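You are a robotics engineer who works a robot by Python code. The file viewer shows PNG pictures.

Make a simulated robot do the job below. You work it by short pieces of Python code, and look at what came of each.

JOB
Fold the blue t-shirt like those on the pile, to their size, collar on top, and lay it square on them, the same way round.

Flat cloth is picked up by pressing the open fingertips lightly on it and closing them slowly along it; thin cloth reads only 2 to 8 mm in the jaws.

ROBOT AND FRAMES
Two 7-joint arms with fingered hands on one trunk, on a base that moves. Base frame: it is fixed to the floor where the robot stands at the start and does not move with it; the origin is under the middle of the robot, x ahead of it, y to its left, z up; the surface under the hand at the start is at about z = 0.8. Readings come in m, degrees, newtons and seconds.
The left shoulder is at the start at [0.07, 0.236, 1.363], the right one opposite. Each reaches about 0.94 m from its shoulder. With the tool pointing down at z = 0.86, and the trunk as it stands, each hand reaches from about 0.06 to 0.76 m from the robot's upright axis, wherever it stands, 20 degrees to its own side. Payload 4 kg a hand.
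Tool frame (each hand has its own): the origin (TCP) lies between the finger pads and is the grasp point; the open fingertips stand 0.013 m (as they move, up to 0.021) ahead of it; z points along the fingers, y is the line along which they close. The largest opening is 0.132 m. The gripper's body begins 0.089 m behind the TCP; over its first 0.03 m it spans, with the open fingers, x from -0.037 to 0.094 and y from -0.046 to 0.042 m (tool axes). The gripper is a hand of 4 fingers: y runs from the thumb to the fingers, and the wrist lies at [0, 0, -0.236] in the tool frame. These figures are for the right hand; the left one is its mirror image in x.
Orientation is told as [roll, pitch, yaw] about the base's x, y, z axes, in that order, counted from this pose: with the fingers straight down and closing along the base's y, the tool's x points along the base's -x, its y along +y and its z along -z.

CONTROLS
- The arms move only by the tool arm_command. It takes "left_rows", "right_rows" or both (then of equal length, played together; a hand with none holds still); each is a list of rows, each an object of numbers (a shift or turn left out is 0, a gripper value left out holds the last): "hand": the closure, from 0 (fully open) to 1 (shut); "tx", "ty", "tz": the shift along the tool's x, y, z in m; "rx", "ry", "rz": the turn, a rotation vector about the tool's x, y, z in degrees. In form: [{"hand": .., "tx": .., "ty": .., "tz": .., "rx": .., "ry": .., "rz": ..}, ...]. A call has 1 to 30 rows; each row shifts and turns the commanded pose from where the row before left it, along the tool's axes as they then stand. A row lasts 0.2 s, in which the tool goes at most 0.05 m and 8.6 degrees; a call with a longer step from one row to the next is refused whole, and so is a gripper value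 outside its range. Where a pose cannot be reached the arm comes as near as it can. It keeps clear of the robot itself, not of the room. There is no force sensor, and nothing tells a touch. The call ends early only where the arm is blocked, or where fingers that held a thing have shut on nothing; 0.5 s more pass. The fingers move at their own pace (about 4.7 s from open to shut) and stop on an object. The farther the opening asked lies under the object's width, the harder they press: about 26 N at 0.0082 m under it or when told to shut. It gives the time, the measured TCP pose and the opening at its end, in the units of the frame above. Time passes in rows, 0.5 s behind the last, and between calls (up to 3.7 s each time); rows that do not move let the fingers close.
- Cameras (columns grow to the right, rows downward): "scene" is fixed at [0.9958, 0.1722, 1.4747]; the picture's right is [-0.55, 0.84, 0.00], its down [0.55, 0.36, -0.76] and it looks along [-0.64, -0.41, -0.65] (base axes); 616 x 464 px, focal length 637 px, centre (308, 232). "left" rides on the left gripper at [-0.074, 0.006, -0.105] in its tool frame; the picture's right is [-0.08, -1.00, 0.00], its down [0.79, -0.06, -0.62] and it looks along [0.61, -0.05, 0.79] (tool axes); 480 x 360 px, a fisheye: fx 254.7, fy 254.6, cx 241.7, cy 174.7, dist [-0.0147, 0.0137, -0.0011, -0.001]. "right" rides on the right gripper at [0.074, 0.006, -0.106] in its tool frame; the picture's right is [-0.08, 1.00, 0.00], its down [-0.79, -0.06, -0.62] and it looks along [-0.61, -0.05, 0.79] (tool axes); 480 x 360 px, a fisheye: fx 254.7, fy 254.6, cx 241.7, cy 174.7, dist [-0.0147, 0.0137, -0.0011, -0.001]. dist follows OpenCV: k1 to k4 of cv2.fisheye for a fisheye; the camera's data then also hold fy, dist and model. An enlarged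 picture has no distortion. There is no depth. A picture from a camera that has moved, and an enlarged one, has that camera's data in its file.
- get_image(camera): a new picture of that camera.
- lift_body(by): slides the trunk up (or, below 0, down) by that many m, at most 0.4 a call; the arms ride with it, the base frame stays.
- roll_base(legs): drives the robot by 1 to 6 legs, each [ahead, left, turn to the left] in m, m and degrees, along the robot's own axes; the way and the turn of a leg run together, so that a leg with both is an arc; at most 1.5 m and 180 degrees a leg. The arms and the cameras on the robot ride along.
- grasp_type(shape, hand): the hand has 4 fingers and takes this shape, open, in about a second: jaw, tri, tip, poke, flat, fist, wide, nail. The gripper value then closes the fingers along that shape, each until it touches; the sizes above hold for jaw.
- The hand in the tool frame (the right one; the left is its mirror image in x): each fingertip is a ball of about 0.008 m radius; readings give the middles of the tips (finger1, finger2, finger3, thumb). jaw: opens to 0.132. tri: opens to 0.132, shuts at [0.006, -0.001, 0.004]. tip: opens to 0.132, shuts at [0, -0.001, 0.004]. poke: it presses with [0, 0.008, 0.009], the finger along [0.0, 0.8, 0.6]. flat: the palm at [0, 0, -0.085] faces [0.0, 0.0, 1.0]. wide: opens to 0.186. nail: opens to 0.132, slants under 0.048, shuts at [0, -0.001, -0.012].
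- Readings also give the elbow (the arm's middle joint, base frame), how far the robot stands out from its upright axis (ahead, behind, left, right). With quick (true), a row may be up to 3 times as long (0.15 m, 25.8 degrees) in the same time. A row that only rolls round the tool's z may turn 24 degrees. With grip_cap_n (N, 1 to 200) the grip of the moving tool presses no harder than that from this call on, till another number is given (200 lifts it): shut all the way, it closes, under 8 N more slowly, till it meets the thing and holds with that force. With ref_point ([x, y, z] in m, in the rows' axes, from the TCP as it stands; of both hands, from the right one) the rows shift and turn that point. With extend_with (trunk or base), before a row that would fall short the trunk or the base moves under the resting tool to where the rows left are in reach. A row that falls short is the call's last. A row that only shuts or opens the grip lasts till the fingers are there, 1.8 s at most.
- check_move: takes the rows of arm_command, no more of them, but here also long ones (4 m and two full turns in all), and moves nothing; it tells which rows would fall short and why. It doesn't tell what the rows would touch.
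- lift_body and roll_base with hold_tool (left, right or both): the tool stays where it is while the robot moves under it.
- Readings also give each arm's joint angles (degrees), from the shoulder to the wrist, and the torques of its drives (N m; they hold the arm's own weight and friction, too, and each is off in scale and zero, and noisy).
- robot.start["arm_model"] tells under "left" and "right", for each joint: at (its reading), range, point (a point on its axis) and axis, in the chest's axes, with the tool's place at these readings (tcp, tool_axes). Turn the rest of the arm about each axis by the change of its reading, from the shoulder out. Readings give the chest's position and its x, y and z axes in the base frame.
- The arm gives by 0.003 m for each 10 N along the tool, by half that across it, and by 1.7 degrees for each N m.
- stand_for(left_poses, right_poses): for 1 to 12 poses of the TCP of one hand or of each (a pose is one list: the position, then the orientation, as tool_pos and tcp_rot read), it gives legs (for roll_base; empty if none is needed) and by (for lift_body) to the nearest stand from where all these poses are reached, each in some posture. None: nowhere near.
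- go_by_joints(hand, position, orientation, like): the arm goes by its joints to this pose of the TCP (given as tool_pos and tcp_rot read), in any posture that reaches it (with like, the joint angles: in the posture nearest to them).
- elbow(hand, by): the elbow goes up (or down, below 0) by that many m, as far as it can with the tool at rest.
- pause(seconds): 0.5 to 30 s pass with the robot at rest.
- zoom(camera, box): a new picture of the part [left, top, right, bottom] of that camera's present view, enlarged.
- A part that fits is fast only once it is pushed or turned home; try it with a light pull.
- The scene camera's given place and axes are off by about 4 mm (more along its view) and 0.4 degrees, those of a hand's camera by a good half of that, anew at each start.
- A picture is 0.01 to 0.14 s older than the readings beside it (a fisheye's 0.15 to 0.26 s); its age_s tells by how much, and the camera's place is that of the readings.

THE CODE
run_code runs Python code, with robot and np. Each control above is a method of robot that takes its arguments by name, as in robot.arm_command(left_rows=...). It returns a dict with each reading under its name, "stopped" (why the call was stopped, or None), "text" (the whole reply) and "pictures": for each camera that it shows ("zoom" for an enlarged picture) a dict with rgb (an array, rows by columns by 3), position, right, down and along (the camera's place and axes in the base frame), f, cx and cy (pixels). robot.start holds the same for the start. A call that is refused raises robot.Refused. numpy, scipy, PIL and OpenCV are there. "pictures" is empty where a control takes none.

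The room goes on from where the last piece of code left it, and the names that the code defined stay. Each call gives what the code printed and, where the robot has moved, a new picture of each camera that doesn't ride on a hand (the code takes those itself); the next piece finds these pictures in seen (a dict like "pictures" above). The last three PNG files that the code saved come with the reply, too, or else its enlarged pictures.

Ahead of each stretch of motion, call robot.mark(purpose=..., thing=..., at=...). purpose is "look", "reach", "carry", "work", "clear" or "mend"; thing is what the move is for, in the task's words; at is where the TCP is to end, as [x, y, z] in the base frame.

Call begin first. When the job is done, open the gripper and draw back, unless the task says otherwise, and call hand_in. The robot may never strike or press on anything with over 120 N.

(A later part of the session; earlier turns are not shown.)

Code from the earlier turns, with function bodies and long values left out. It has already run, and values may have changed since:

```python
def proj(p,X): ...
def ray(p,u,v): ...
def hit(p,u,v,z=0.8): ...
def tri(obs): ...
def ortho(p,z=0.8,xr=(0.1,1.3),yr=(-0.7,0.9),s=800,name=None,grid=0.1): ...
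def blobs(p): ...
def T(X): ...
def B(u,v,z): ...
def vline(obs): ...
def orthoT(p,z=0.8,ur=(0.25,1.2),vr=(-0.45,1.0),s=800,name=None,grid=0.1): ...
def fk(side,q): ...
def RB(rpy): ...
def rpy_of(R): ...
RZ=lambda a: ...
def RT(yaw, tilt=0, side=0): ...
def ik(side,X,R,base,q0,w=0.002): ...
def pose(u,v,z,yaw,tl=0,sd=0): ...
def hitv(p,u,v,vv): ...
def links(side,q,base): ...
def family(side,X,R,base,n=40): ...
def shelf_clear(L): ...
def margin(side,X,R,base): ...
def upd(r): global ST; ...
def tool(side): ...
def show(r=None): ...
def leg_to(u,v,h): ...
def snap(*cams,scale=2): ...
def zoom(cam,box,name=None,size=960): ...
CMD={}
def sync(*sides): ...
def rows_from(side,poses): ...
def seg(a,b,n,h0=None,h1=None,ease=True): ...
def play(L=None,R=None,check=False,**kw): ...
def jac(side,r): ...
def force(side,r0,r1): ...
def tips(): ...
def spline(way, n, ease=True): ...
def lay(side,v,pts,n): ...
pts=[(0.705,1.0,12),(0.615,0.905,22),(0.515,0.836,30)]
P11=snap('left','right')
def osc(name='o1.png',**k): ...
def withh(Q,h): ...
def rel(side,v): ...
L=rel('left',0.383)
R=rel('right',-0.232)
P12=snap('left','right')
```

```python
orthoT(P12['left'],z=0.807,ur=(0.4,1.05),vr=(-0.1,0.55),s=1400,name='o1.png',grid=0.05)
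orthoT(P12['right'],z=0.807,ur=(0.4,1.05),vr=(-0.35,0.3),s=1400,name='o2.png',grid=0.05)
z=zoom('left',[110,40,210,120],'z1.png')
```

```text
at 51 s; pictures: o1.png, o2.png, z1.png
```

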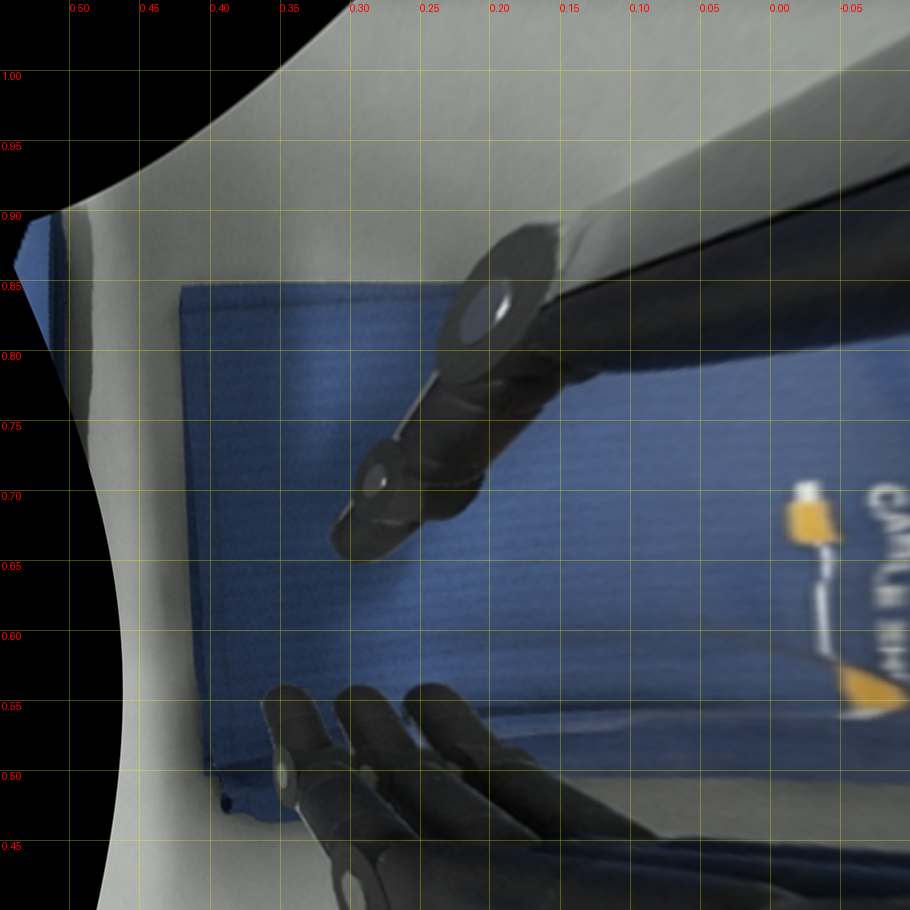

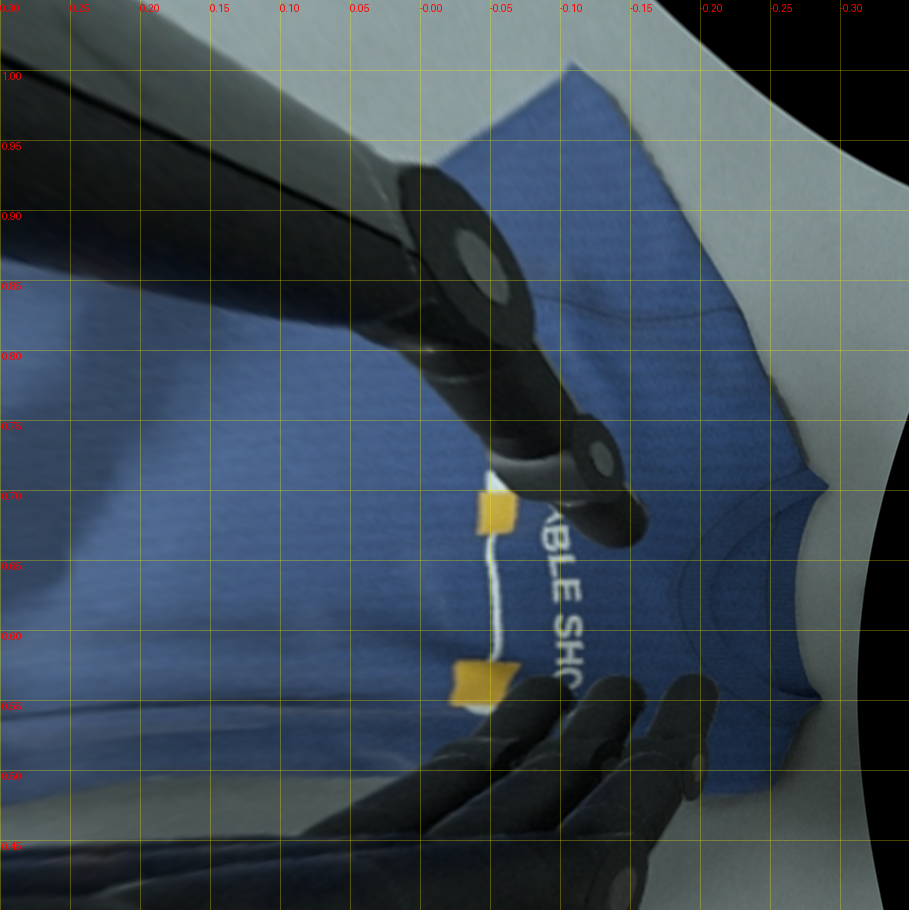

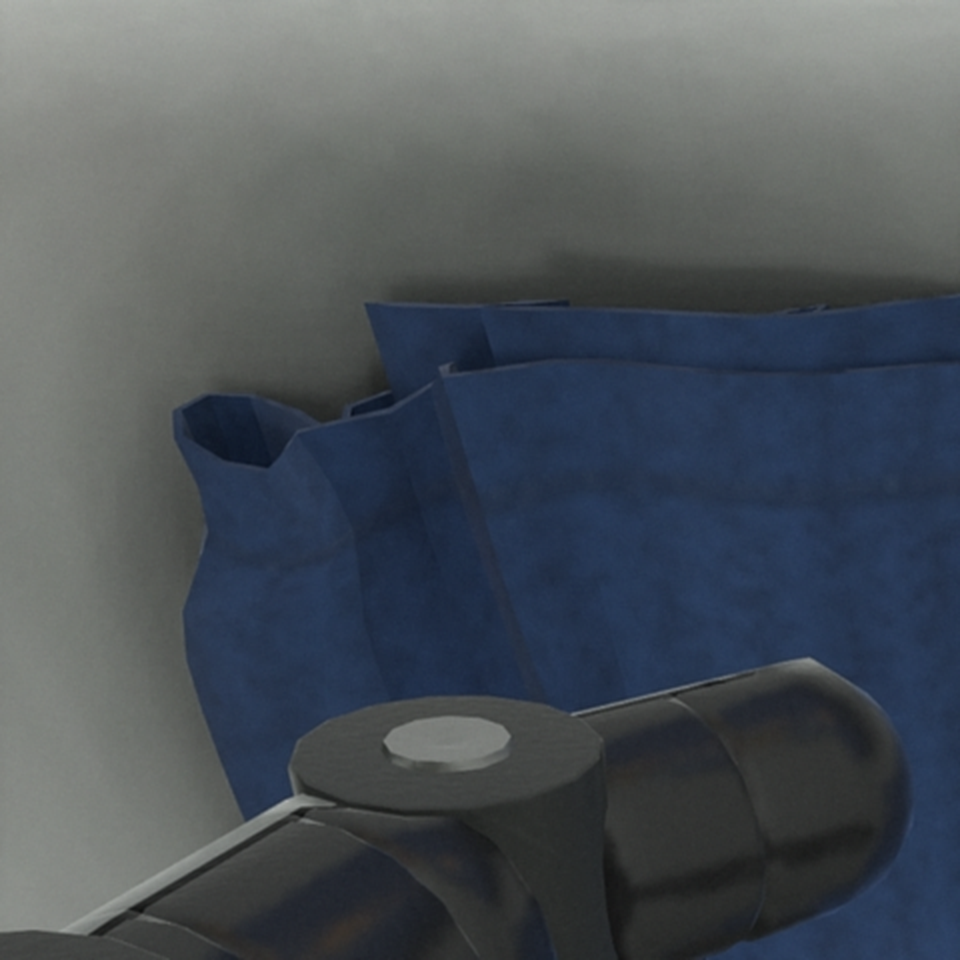

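```python
def reach(side,u,v,z,h,n=16,yaw=90,tl=-1.0,sd=0):
    c=CMD[side]
    Q=spline([c,(B(u-0.01,v,z+0.055),RT(yaw,tl,sd)),(B(u,v,z+0.02),RT(yaw,tl,sd))],n-3)
    Q+=seg(Q[-1],(B(u,v,z),RT(yaw,tl,sd)),3,ease=False)
    return withh(Q,h)
L=reach('left',0.755,0.385,0.8085,0.46);R=reach('right',0.772,-0.212,0.811,0.48)
play(L,R,check=True)
robot.mark(purpose='reach',thing='blue t-shirt, far fold line at shoulder and hem',at=[*map(float,R[-1][0])])
play(L,R);tips()
P13=snap('left','right')
```

```text
every row is in reach
left fingertips at the last pose, as now bent (base frame): [[0.82, 0.153, 0.804], [0.813, 0.131, 0.804], [0.806, 0.109, 0.804], [0.865, 0.113, 0.805]]
right fingertips at the last pose, as now bent (base frame): [[0.632, -0.463, 0.807], [0.638, -0.44, 0.807], [0.645, -0.419, 0.807], [0.69, -0.458, 0.808]]
t 54.1 stopped None base [0.199 0.338] 0.4 chest z 1.365
  left [0.755 0.385 0.813] rot [ 0.7  0.2 89.7] gap 0.07 elbow [0.605 0.564 1.289] q [80.3, 2.2, -125.3, 62.3, -53.9, 7.4, -25.6]
  right [ 0.776 -0.214  0.816] rot [ 0.3  0.  90.4] gap 0.0673 elbow [ 0.551 -0.062  1.236] q [66.9, 33.3, -108.8, 14.0, -61.5, 23.9, -99.6]
   left tips [[-0.0234, 0.0433, 0.0053], [-0.0003, 0.0443, 0.005], [0.023, 0.0431, 0.0049], [-0.0003, -0.0446, 0.0022]] tq [17.28, 0.61, 2.34, 1.14, -0.35, -0.19, -0.04]
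   right tips [[0.0218, 0.0426, 0.0053], [0.0, 0.0421, 0.0058], [-0.0229, 0.0423, 0.005], [0.0001, -0.0433, 0.0024]] tq [14.51, 3.53, 1.93, -2.06, 0.11, -0.12, -0.04]
at 54 s; pictures: scene, left.png, right.png
```

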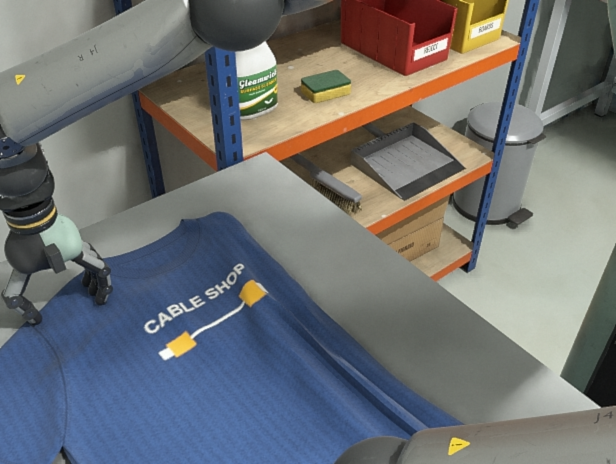

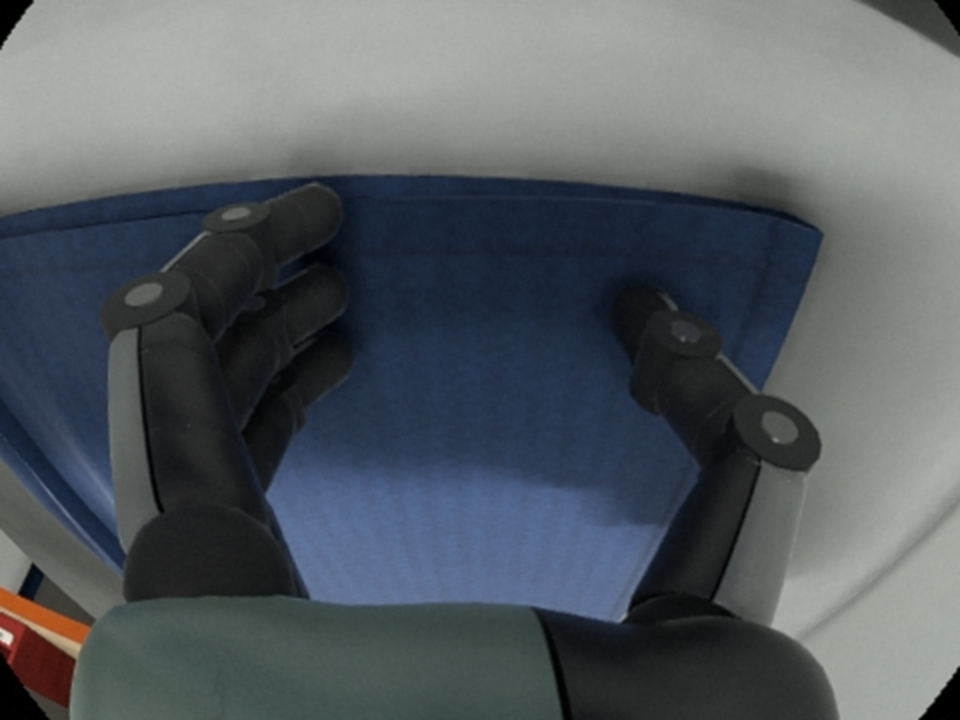

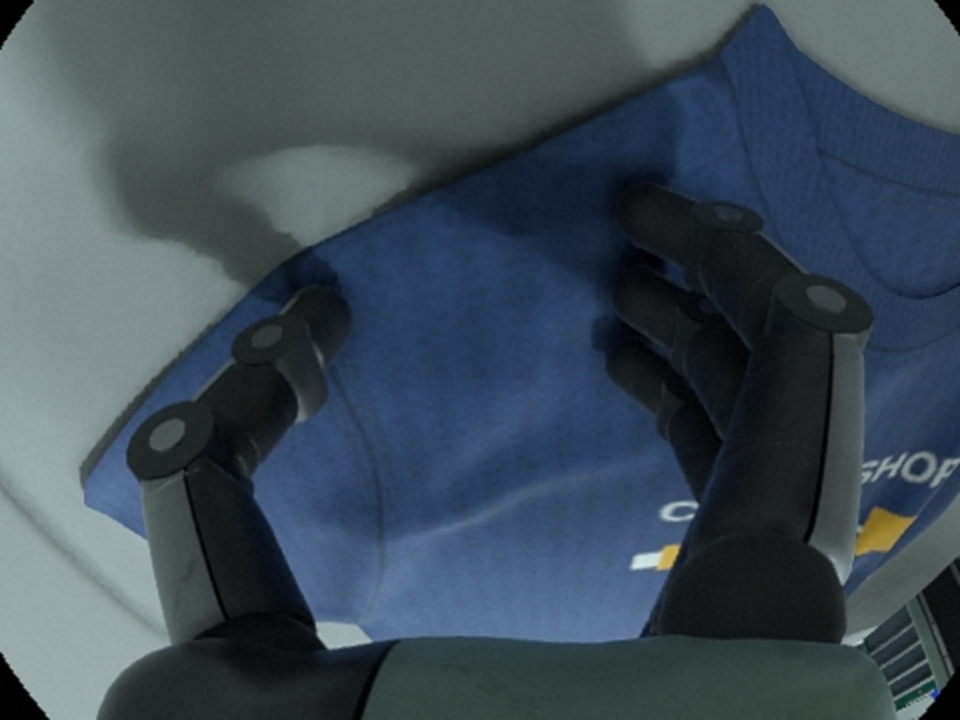

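```python
def pinch(side,h0,d,n=16):
    c=CMD[side];e=(c[0]+B(*d),c[1])
    return seg(c,e,n,h0,1.0,ease=False)+[(e[0],e[1],1.0)]*2
L=pinch('left',0.46,(-0.026,0,0));R=pinch('right',0.48,(-0.024,0,0))
robot.mark(purpose='work',thing='blue t-shirt: pinch the far fold line',at=[*map(float,R[-1][0])])
play(L,R,grip_cap_n=10);tips()
P14=snap('left','right')
z=zoom('left',[150,60,330,240],'z1.png')
```

```text
t 58.3 stopped None base [0.199 0.338] 0.4 chest z 1.3649
  left [0.73  0.384 0.812] rot [ 0.9  0.  89.7] gap 0.0109 elbow [0.606 0.577 1.294] q [81.2, 4.4, -125.4, 69.6, -53.3, 4.2, -21.8]
  right [ 0.749 -0.214  0.815] rot [ 0.9 -0.1 90.2] gap 0.0145 elbow [ 0.511 -0.128  1.258] q [66.7, 46.8, -98.7, 38.0, -62.0, 9.7, -94.7]
   left tips [[-0.0224, 0.0103, 0.0045], [-0.0002, 0.0118, 0.0043], [0.0226, 0.0106, 0.0042], [0.0006, -0.01, 0.0012]] tq [18.93, 1.6, 3.89, 1.02, -0.23, -0.13, -0.09]
   right tips [[0.0232, 0.0123, 0.0031], [-0.0005, 0.013, 0.0031], [-0.0231, 0.0122, 0.0039], [0.0, -0.0098, -0.0003]] tq [15.3, 4.72, 4.2, -1.03, 0.89, -0.1, 0.0]
at 59 s; pictures: scene, left.png, right.png, z1.png
```

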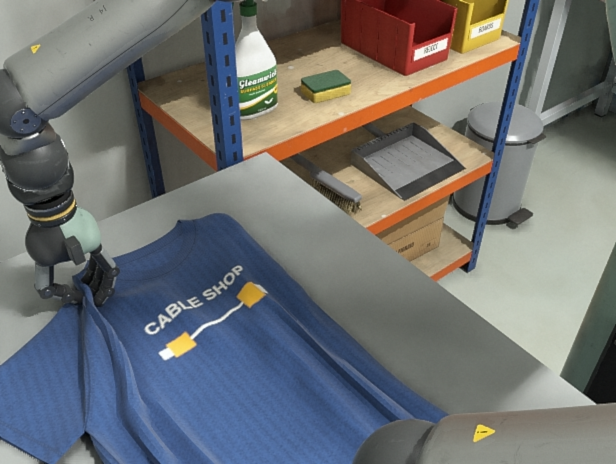

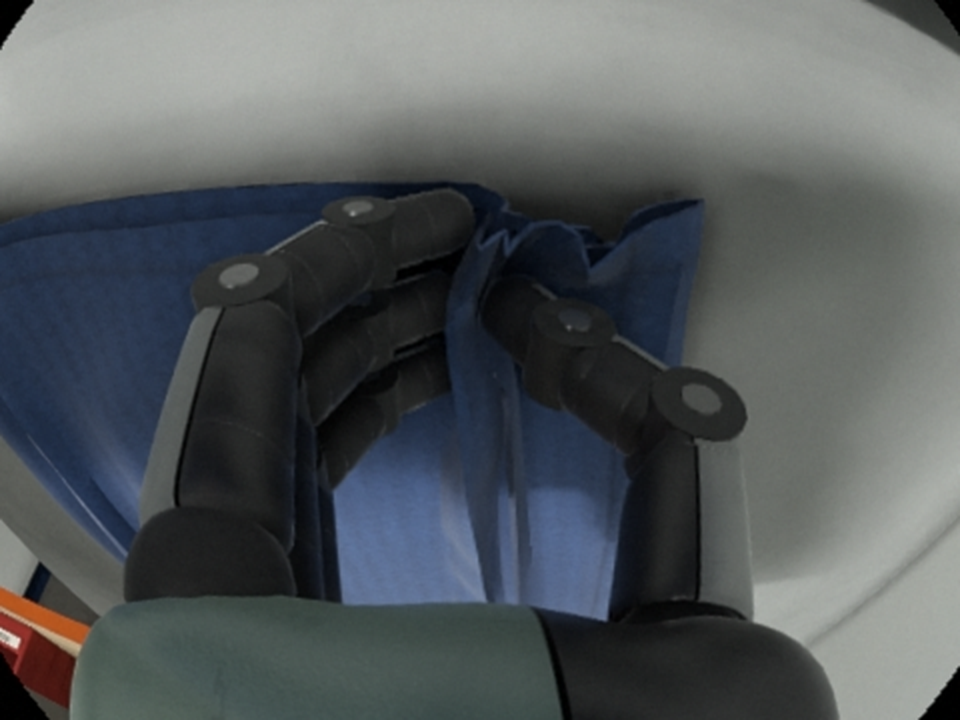

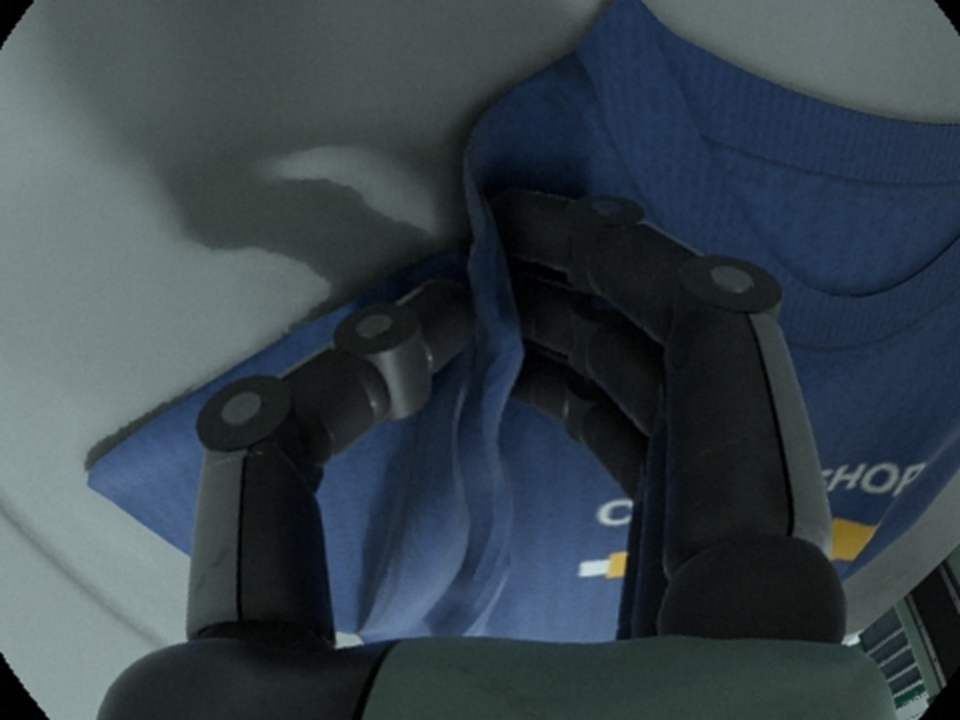

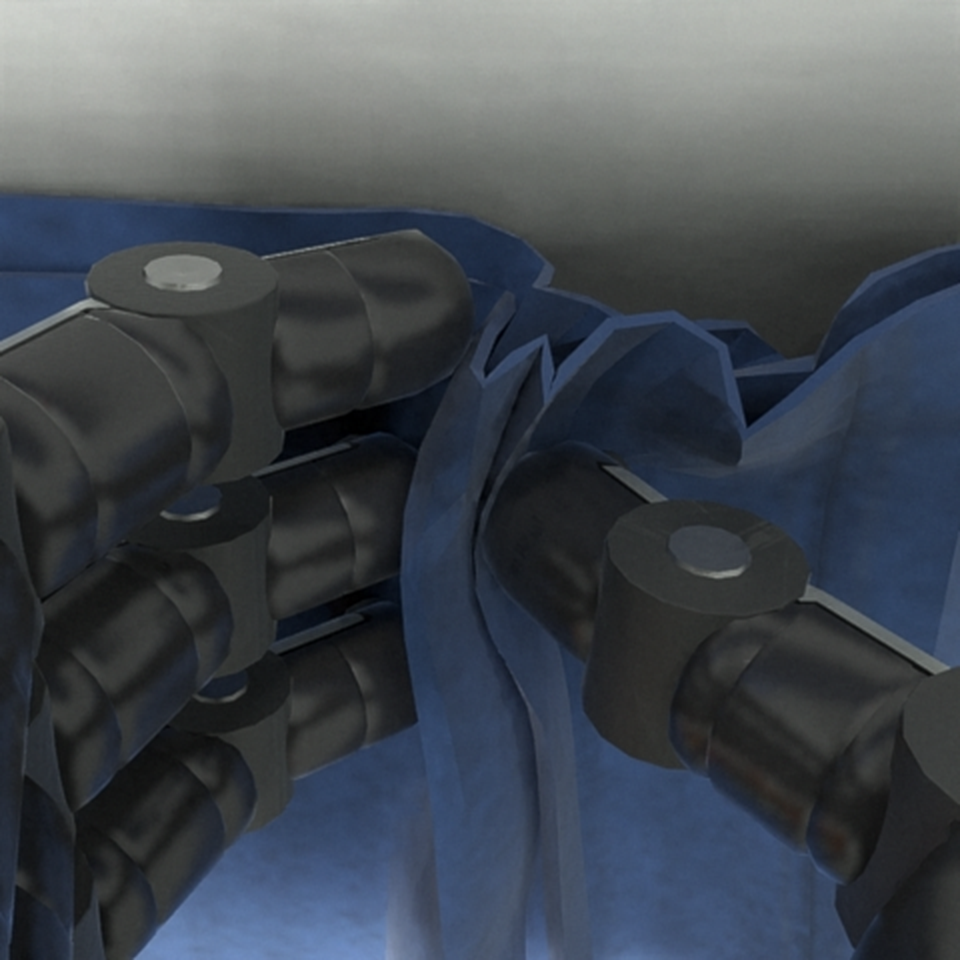

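```python
show()
L=spline([CMD['left'],(B(0.722,0.386,0.85),RT(90,0)),(B(0.70,0.387,0.895),RT(90,0))],7)
R=spline([CMD['right'],(B(0.740,-0.213,0.85),RT(90,0)),(B(0.715,-0.213,0.895),RT(90,0))],7)
robot.mark(purpose='work',thing='blue t-shirt: lift the far fold line to tuck the side under',at=[*map(float,R[-1][0])])
play(L,R,grip_cap_n=10);tips()
P15=snap('left','right')
z=zoom('left',[130,40,350,240],'z1.png')
```

```text
t 58.3 stopped None base [0.199 0.338] 0.4 chest z 1.3649
  left [0.73  0.384 0.812] rot [ 0.9  0.  89.7] gap 0.0109 elbow [0.606 0.577 1.294] q [81.2, 4.4, -125.4, 69.6, -53.3, 4.2, -21.8]
  right [ 0.749 -0.214  0.815] rot [ 0.9 -0.1 90.2] gap 0.0145 elbow [ 0.511 -0.128  1.258] q [66.7, 46.8, -98.7, 38.0, -62.0, 9.7, -94.7]
t 60.8 stopped None base [0.199 0.338] 0.4 chest z 1.3647
  left [0.701 0.387 0.896] rot [-0.1 -0.1 90.1] gap 0.0066 elbow [0.61  0.618 1.351] q [90.2, 11.5, -119.7, 89.5, -60.3, 0.2, -12.6]
  right [ 0.715 -0.214  0.895] rot [ 0.   0.2 90.2] gap 0.0109 elbow [ 0.446 -0.195  1.31 ] q [72.8, 64.1, -93.3, 66.8, -69.6, 0.2, -86.4]
   left tips [[-0.0237, 0.0067, 0.0028], [0.0006, 0.0118, 0.0056], [0.0229, 0.0089, 0.004], [0.0, -0.0094, 0.0024]] tq [21.19, 1.13, 6.28, 0.89, -0.41, -0.08, -0.12]
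   right tips [[0.0225, 0.0111, 0.0047], [0.0005, 0.0115, 0.0036], [-0.0228, 0.0106, 0.0041], [-0.0002, -0.009, 0.0007]] tq [15.7, 5.01, 8.01, -0.62, 0.16, -0.15, -0.05]
at 62 s; pictures: scene, left.png, right.png, z1.png
```

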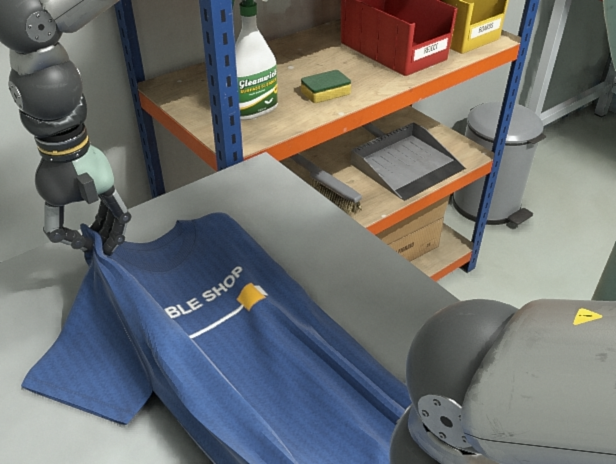

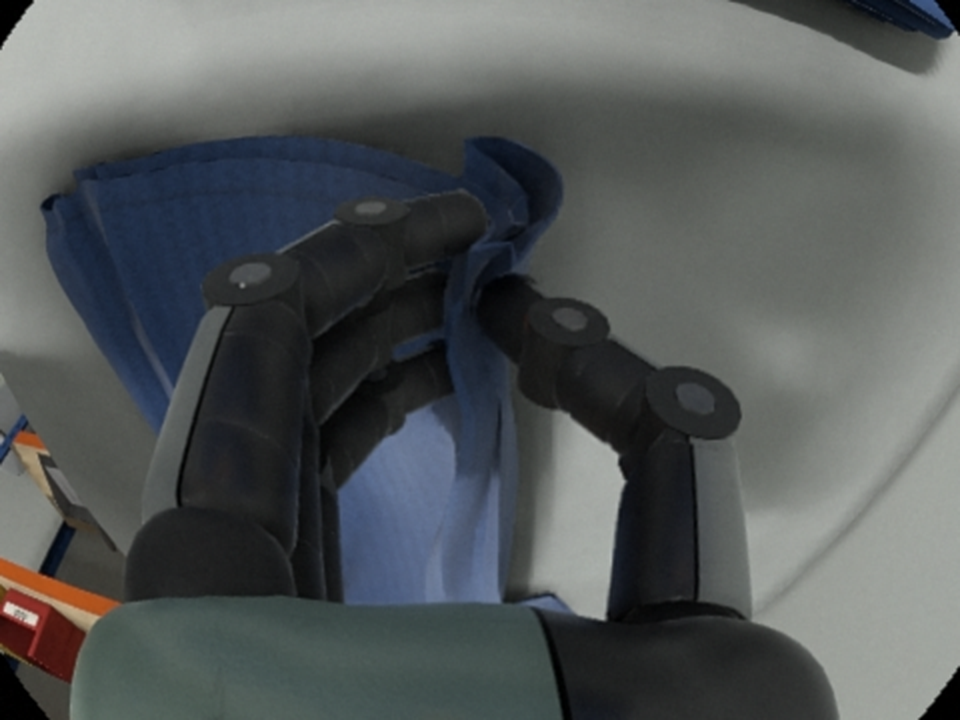

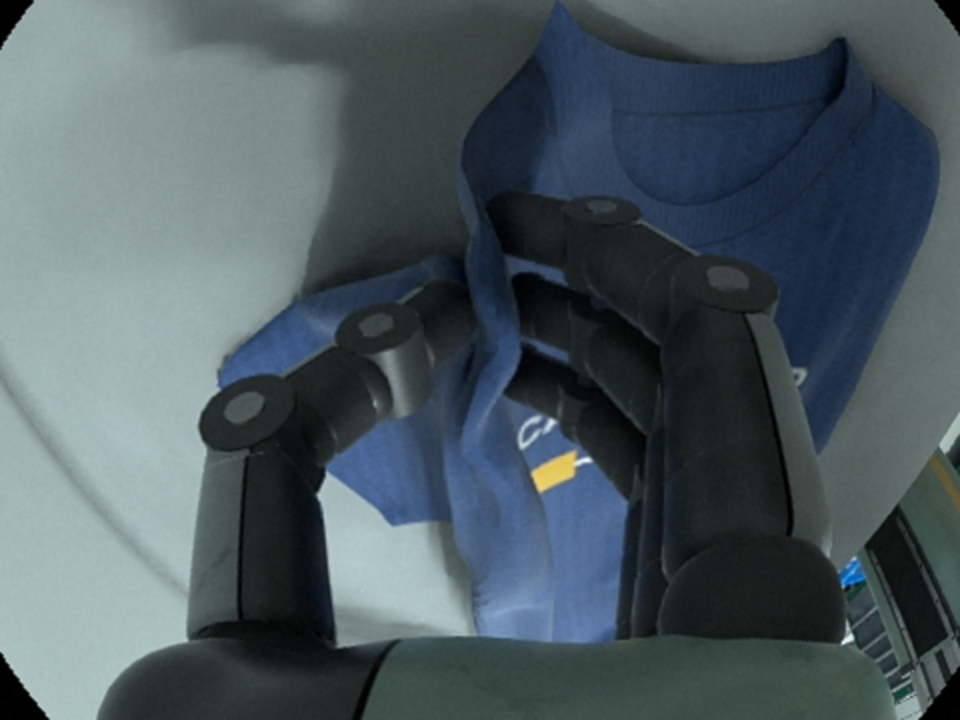

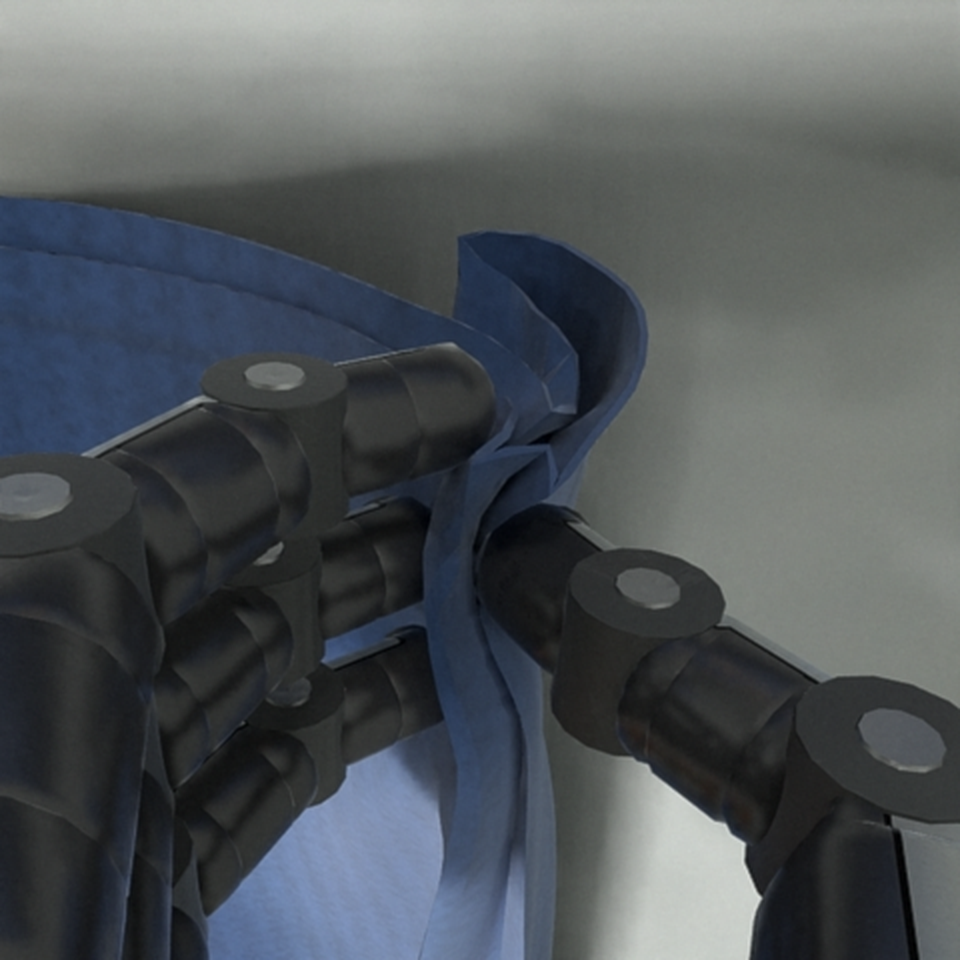

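```python
L=spline([CMD['left'],(B(0.645,0.388,0.968),RT(90,0)),(B(0.56,0.388,1.022),RT(90,0))],12)
R=spline([CMD['right'],(B(0.658,-0.213,0.98),RT(90,0)),(B(0.568,-0.213,1.038),RT(90,0))],12)
play(L,R,check=True)
robot.mark(purpose='work',thing='blue t-shirt: lift the far fold line to tuck the side under',at=[*map(float,R[-1][0])])
play(L,R,grip_cap_n=10);tips()
P16=snap('left','right')
z=zoom('scene',[60,80,380,400],'z1.png')
```

```text
right hand would fall short: row 10, 11, 12 (row 10: joint 5 at its end (1 is at the shoulder); short by 0.006 m and 0.0 degrees; another posture of the arm reaches the last pose; with extend_with the robot looks for a place from which the rows are in reach)
left fingertips at the last pose, as now bent (base frame): [[0.655, 0.212, 1.019], [0.643, 0.192, 1.017], [0.639, 0.169, 1.018], [0.663, 0.185, 1.02]]
right fingertips at the last pose, as now bent (base frame): [[0.451, -0.402, 1.034], [0.458, -0.38, 1.034], [0.467, -0.359, 1.034], [0.478, -0.387, 1.037]]
t 64.4 stopped None base [0.199 0.338] 0.4 chest z 1.3665
  left [0.582 0.388 1.012] rot [ 0.   0.  90.1] gap 0.0066 elbow [0.598 0.653 1.428] q [102.2, 17.7, -111.3, 122.2, -69.0, 0.6, 11.9]
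  right [ 0.597 -0.214  1.024] rot [-0.2 -0.1 90.1] gap 0.0109 elbow [ 0.313 -0.246  1.366] q [105.4, 88.8, -110.4, 101.1, -84.7, -0.7, -77.2]
   left tips [[-0.0237, 0.0067, 0.0028], [0.0006, 0.0118, 0.0056], [0.0229, 0.0089, 0.004], [0.0, -0.0094, 0.0024]] tq [18.58, 1.44, 6.96, 0.97, -0.4, 0.04, 0.08]
   right tips [[0.0225, 0.0111, 0.0047], [0.0005, 0.0115, 0.0036], [-0.0228, 0.0106, 0.0041], [-0.0002, -0.009, 0.0007]] tq [8.46, -4.79, 9.7, -0.37, 0.17, -0.22, -0.01]
at 67 s; pictures: scene, left.png, right.png, z1.png
```

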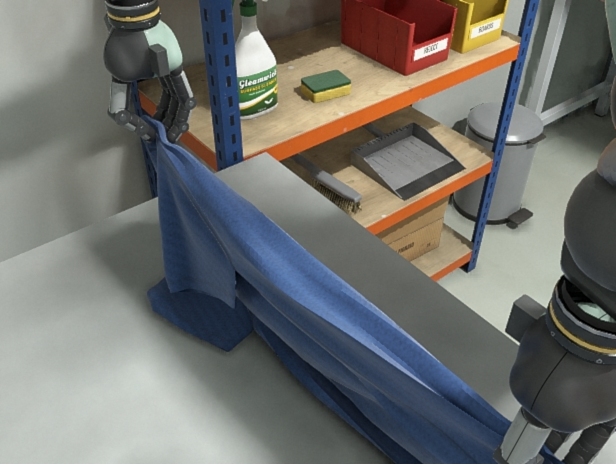

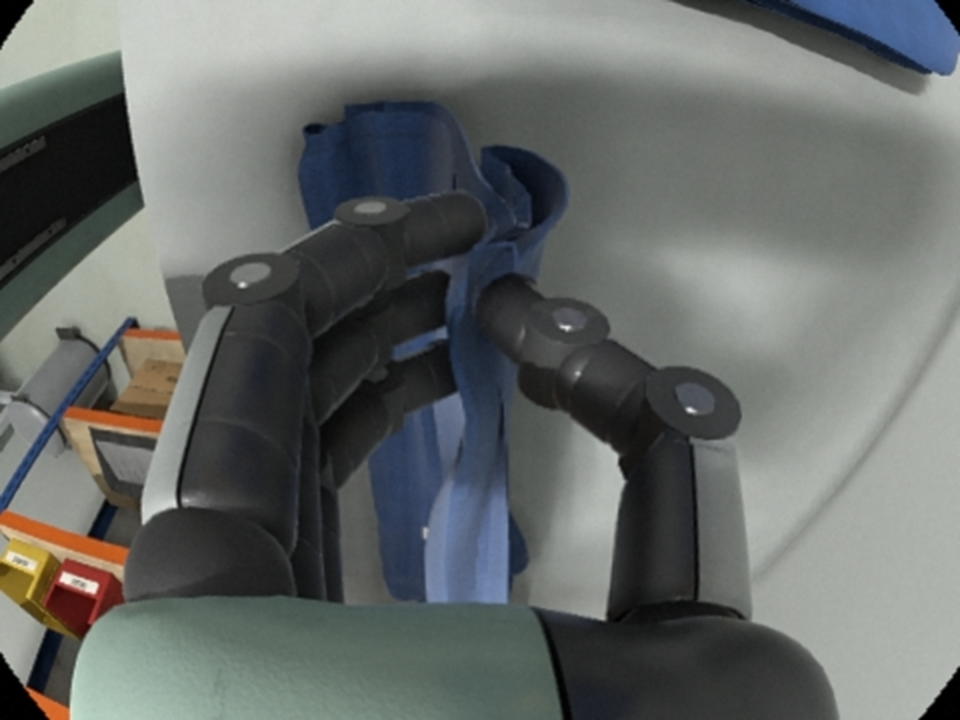

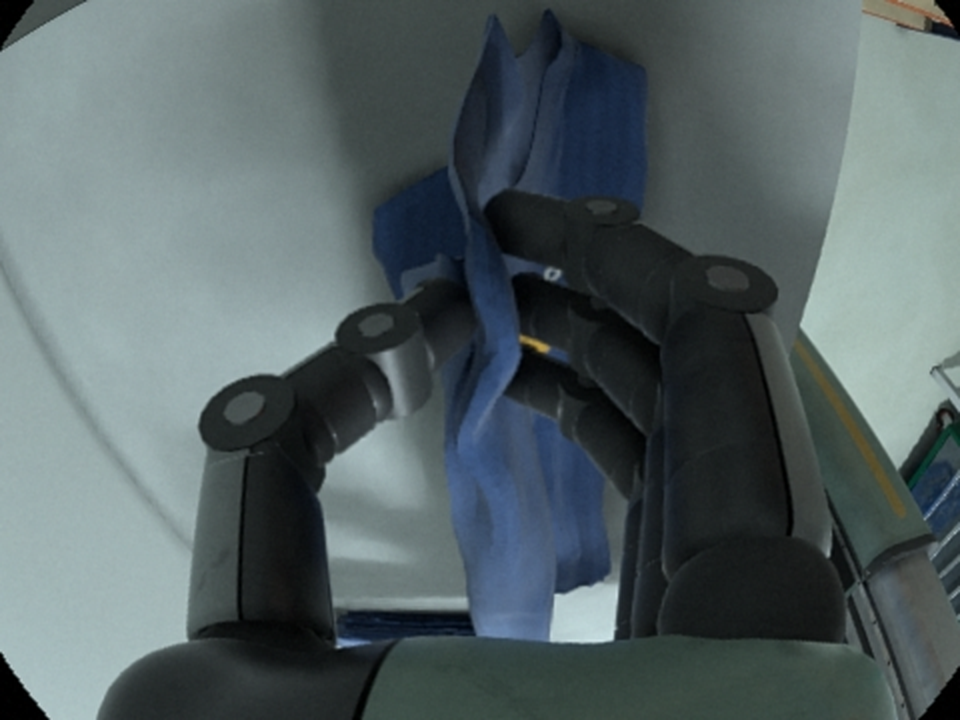

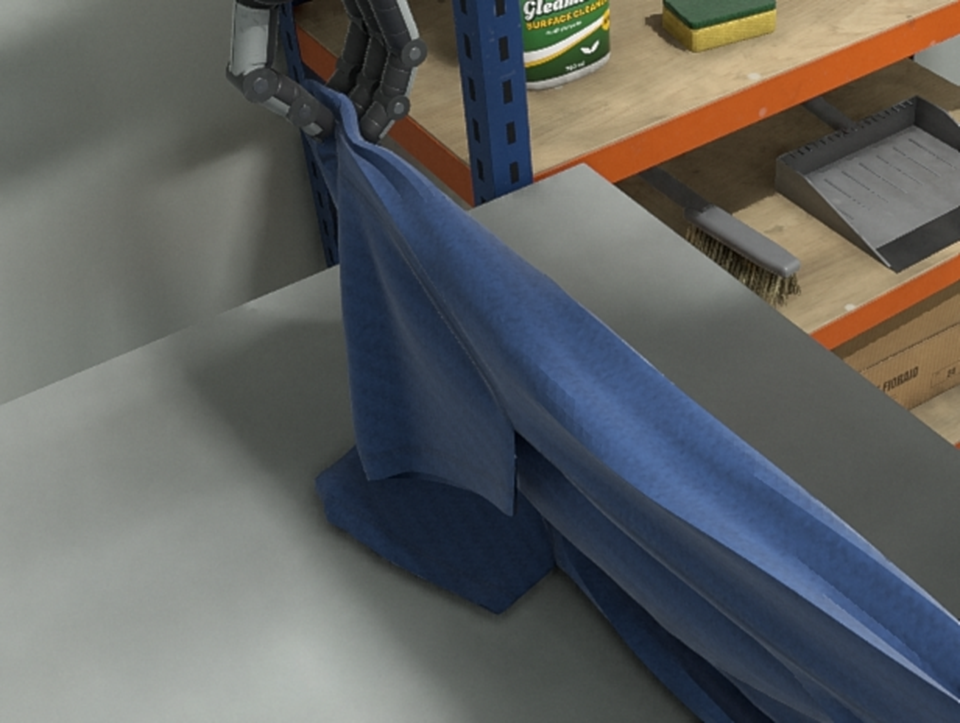

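```python
sync()
tL=(B(0.548,0.388,1.022),RT(90,0));tR=(B(0.553,-0.213,1.036),RT(90,12))
L=seg(CMD['left'],tL,4)+spline([tL,(B(0.578,0.388,0.985),RT(90,0)),(B(0.652,0.388,0.90),RT(90,-3)),(B(0.735,0.388,0.832),RT(90,-8))],18)
R=seg(CMD['right'],tR,4)+spline([tR,(B(0.585,-0.213,0.995),RT(90,8)),(B(0.665,-0.213,0.905),RT(90,0)),(B(0.752,-0.213,0.834),RT(90,-5))],18)
play(L,R,check=True)
```

```text
every row is in reach
left fingertips at the last pose, as now bent (base frame): [[0.821, 0.155, 0.831], [0.808, 0.135, 0.83], [0.804, 0.112, 0.83], [0.829, 0.128, 0.83]]
right fingertips at the last pose, as now bent (base frame): [[0.626, -0.461, 0.832], [0.632, -0.439, 0.832], [0.642, -0.418, 0.832], [0.652, -0.446, 0.833]]
at 72 s; pictures: scene
```

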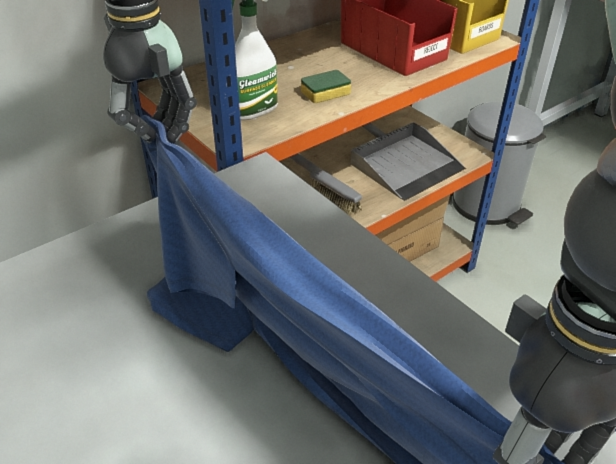

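```python
robot.mark(purpose='work',thing='blue t-shirt: lay the far side under',at=[*map(float,R[-1][0])])
play(L,R,grip_cap_n=10);tips()
P17=snap('left','right');Sx=osc()
```

```text
t 78.3 stopped None base [0.199 0.338] 0.4 chest z 1.3674
  left [0.735 0.387 0.833] rot [ 7.7 -0.1 89.9] gap 0.0066 elbow [0.608 0.563 1.303] q [82.2, 2.1, -125.1, 62.5, -58.0, 15.1, -26.0]
  right [ 0.751 -0.213  0.835] rot [ 4.7  0.  89.9] gap 0.0089 elbow [ 0.533 -0.113  1.282] q [75.0, 43.0, -118.8, 37.5, -60.1, 22.3, -86.6]
   left tips [[-0.0237, 0.0067, 0.0028], [0.0006, 0.0118, 0.0056], [0.0234, 0.0091, 0.0042], [0.0, -0.0094, 0.0024]] tq [23.08, 0.76, 4.93, 0.58, -0.28, 0.01, -0.02]
   right tips [[0.023, 0.0109, 0.0044], [-0.0003, 0.0126, 0.0055], [-0.0228, 0.0106, 0.0041], [-0.0002, -0.009, 0.0007]] tq [19.36, 3.76, 3.9, -3.58, 0.02, -0.08, -0.05]
at 78 s; pictures: scene, left.png, right.png, o1.png
```

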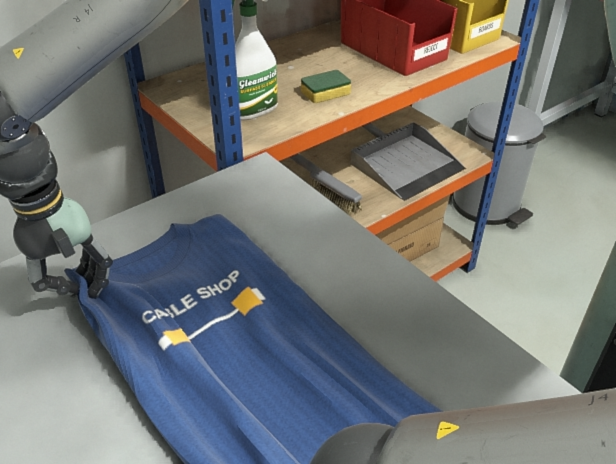

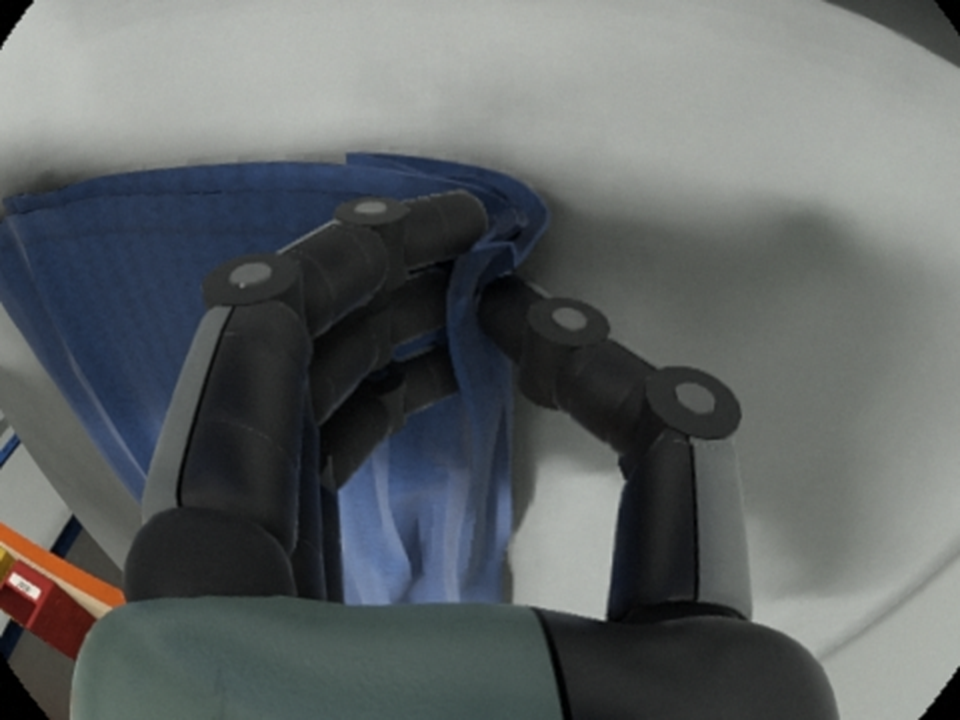

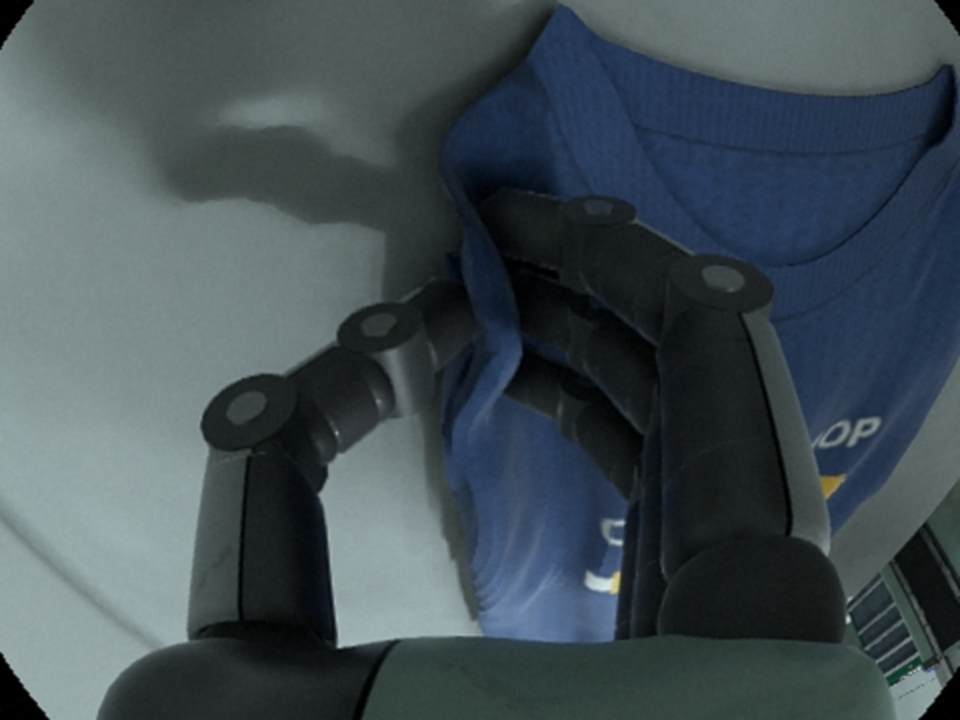

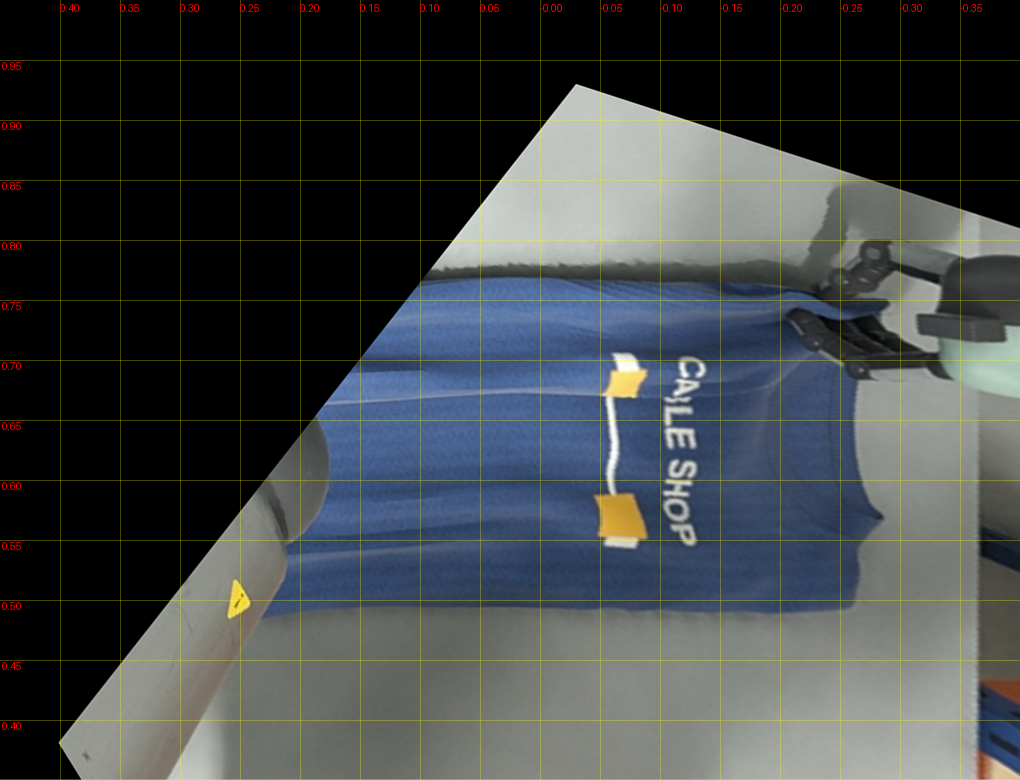

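```python
def rel2(side,way,n=14,h=0.72):
    c=CMD[side]
    return [(c[0],c[1],h)]+withh(spline([c]+way,n),h)
L=rel2('left',[(B(0.762,0.388,0.838),RT(90,-4)),(B(0.772,0.388,0.885),RT(90,0)),(B(0.72,0.385,0.98),RT(75,0))])
R=rel2('right',[(B(0.778,-0.213,0.84),RT(90,0)),(B(0.785,-0.21,0.885),RT(90,3)),(B(0.68,-0.16,0.98),RT(75,0))])
play(L,R,check=True)
robot.mark(purpose='clear',thing='blue t-shirt: let go of the far fold',at=[*map(float,R[-1][0])])
play(L,R)
P18=snap('left','right');Sx=osc()
```

```text
every row is in reach
left fingertips at the last pose, as now bent (base frame): [[0.812, 0.156, 0.978], [0.795, 0.14, 0.976], [0.786, 0.119, 0.977], [0.813, 0.128, 0.979]]
right fingertips at the last pose, as now bent (base frame): [[0.572, -0.382, 0.976], [0.582, -0.362, 0.975], [0.597, -0.344, 0.976], [0.6, -0.374, 0.979]]
t 83.2 stopped None base [0.199 0.338] 0.4 chest z 1.366
  left [0.72  0.385 0.981] rot [-0.  -0.3 74.9] gap 0.036 elbow [0.607 0.618 1.419] q [101.4, 11.5, -119.5, 92.8, -62.5, 9.5, -25.1]
  right [ 0.679 -0.159  0.981] rot [-0.3  0.1 75. ] gap 0.038 elbow [ 0.406 -0.22   1.363] q [92.1, 72.8, -105.2, 92.2, -76.4, -0.3, -55.0]
at 83 s; pictures: scene, left.png, right.png, o1.png
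```

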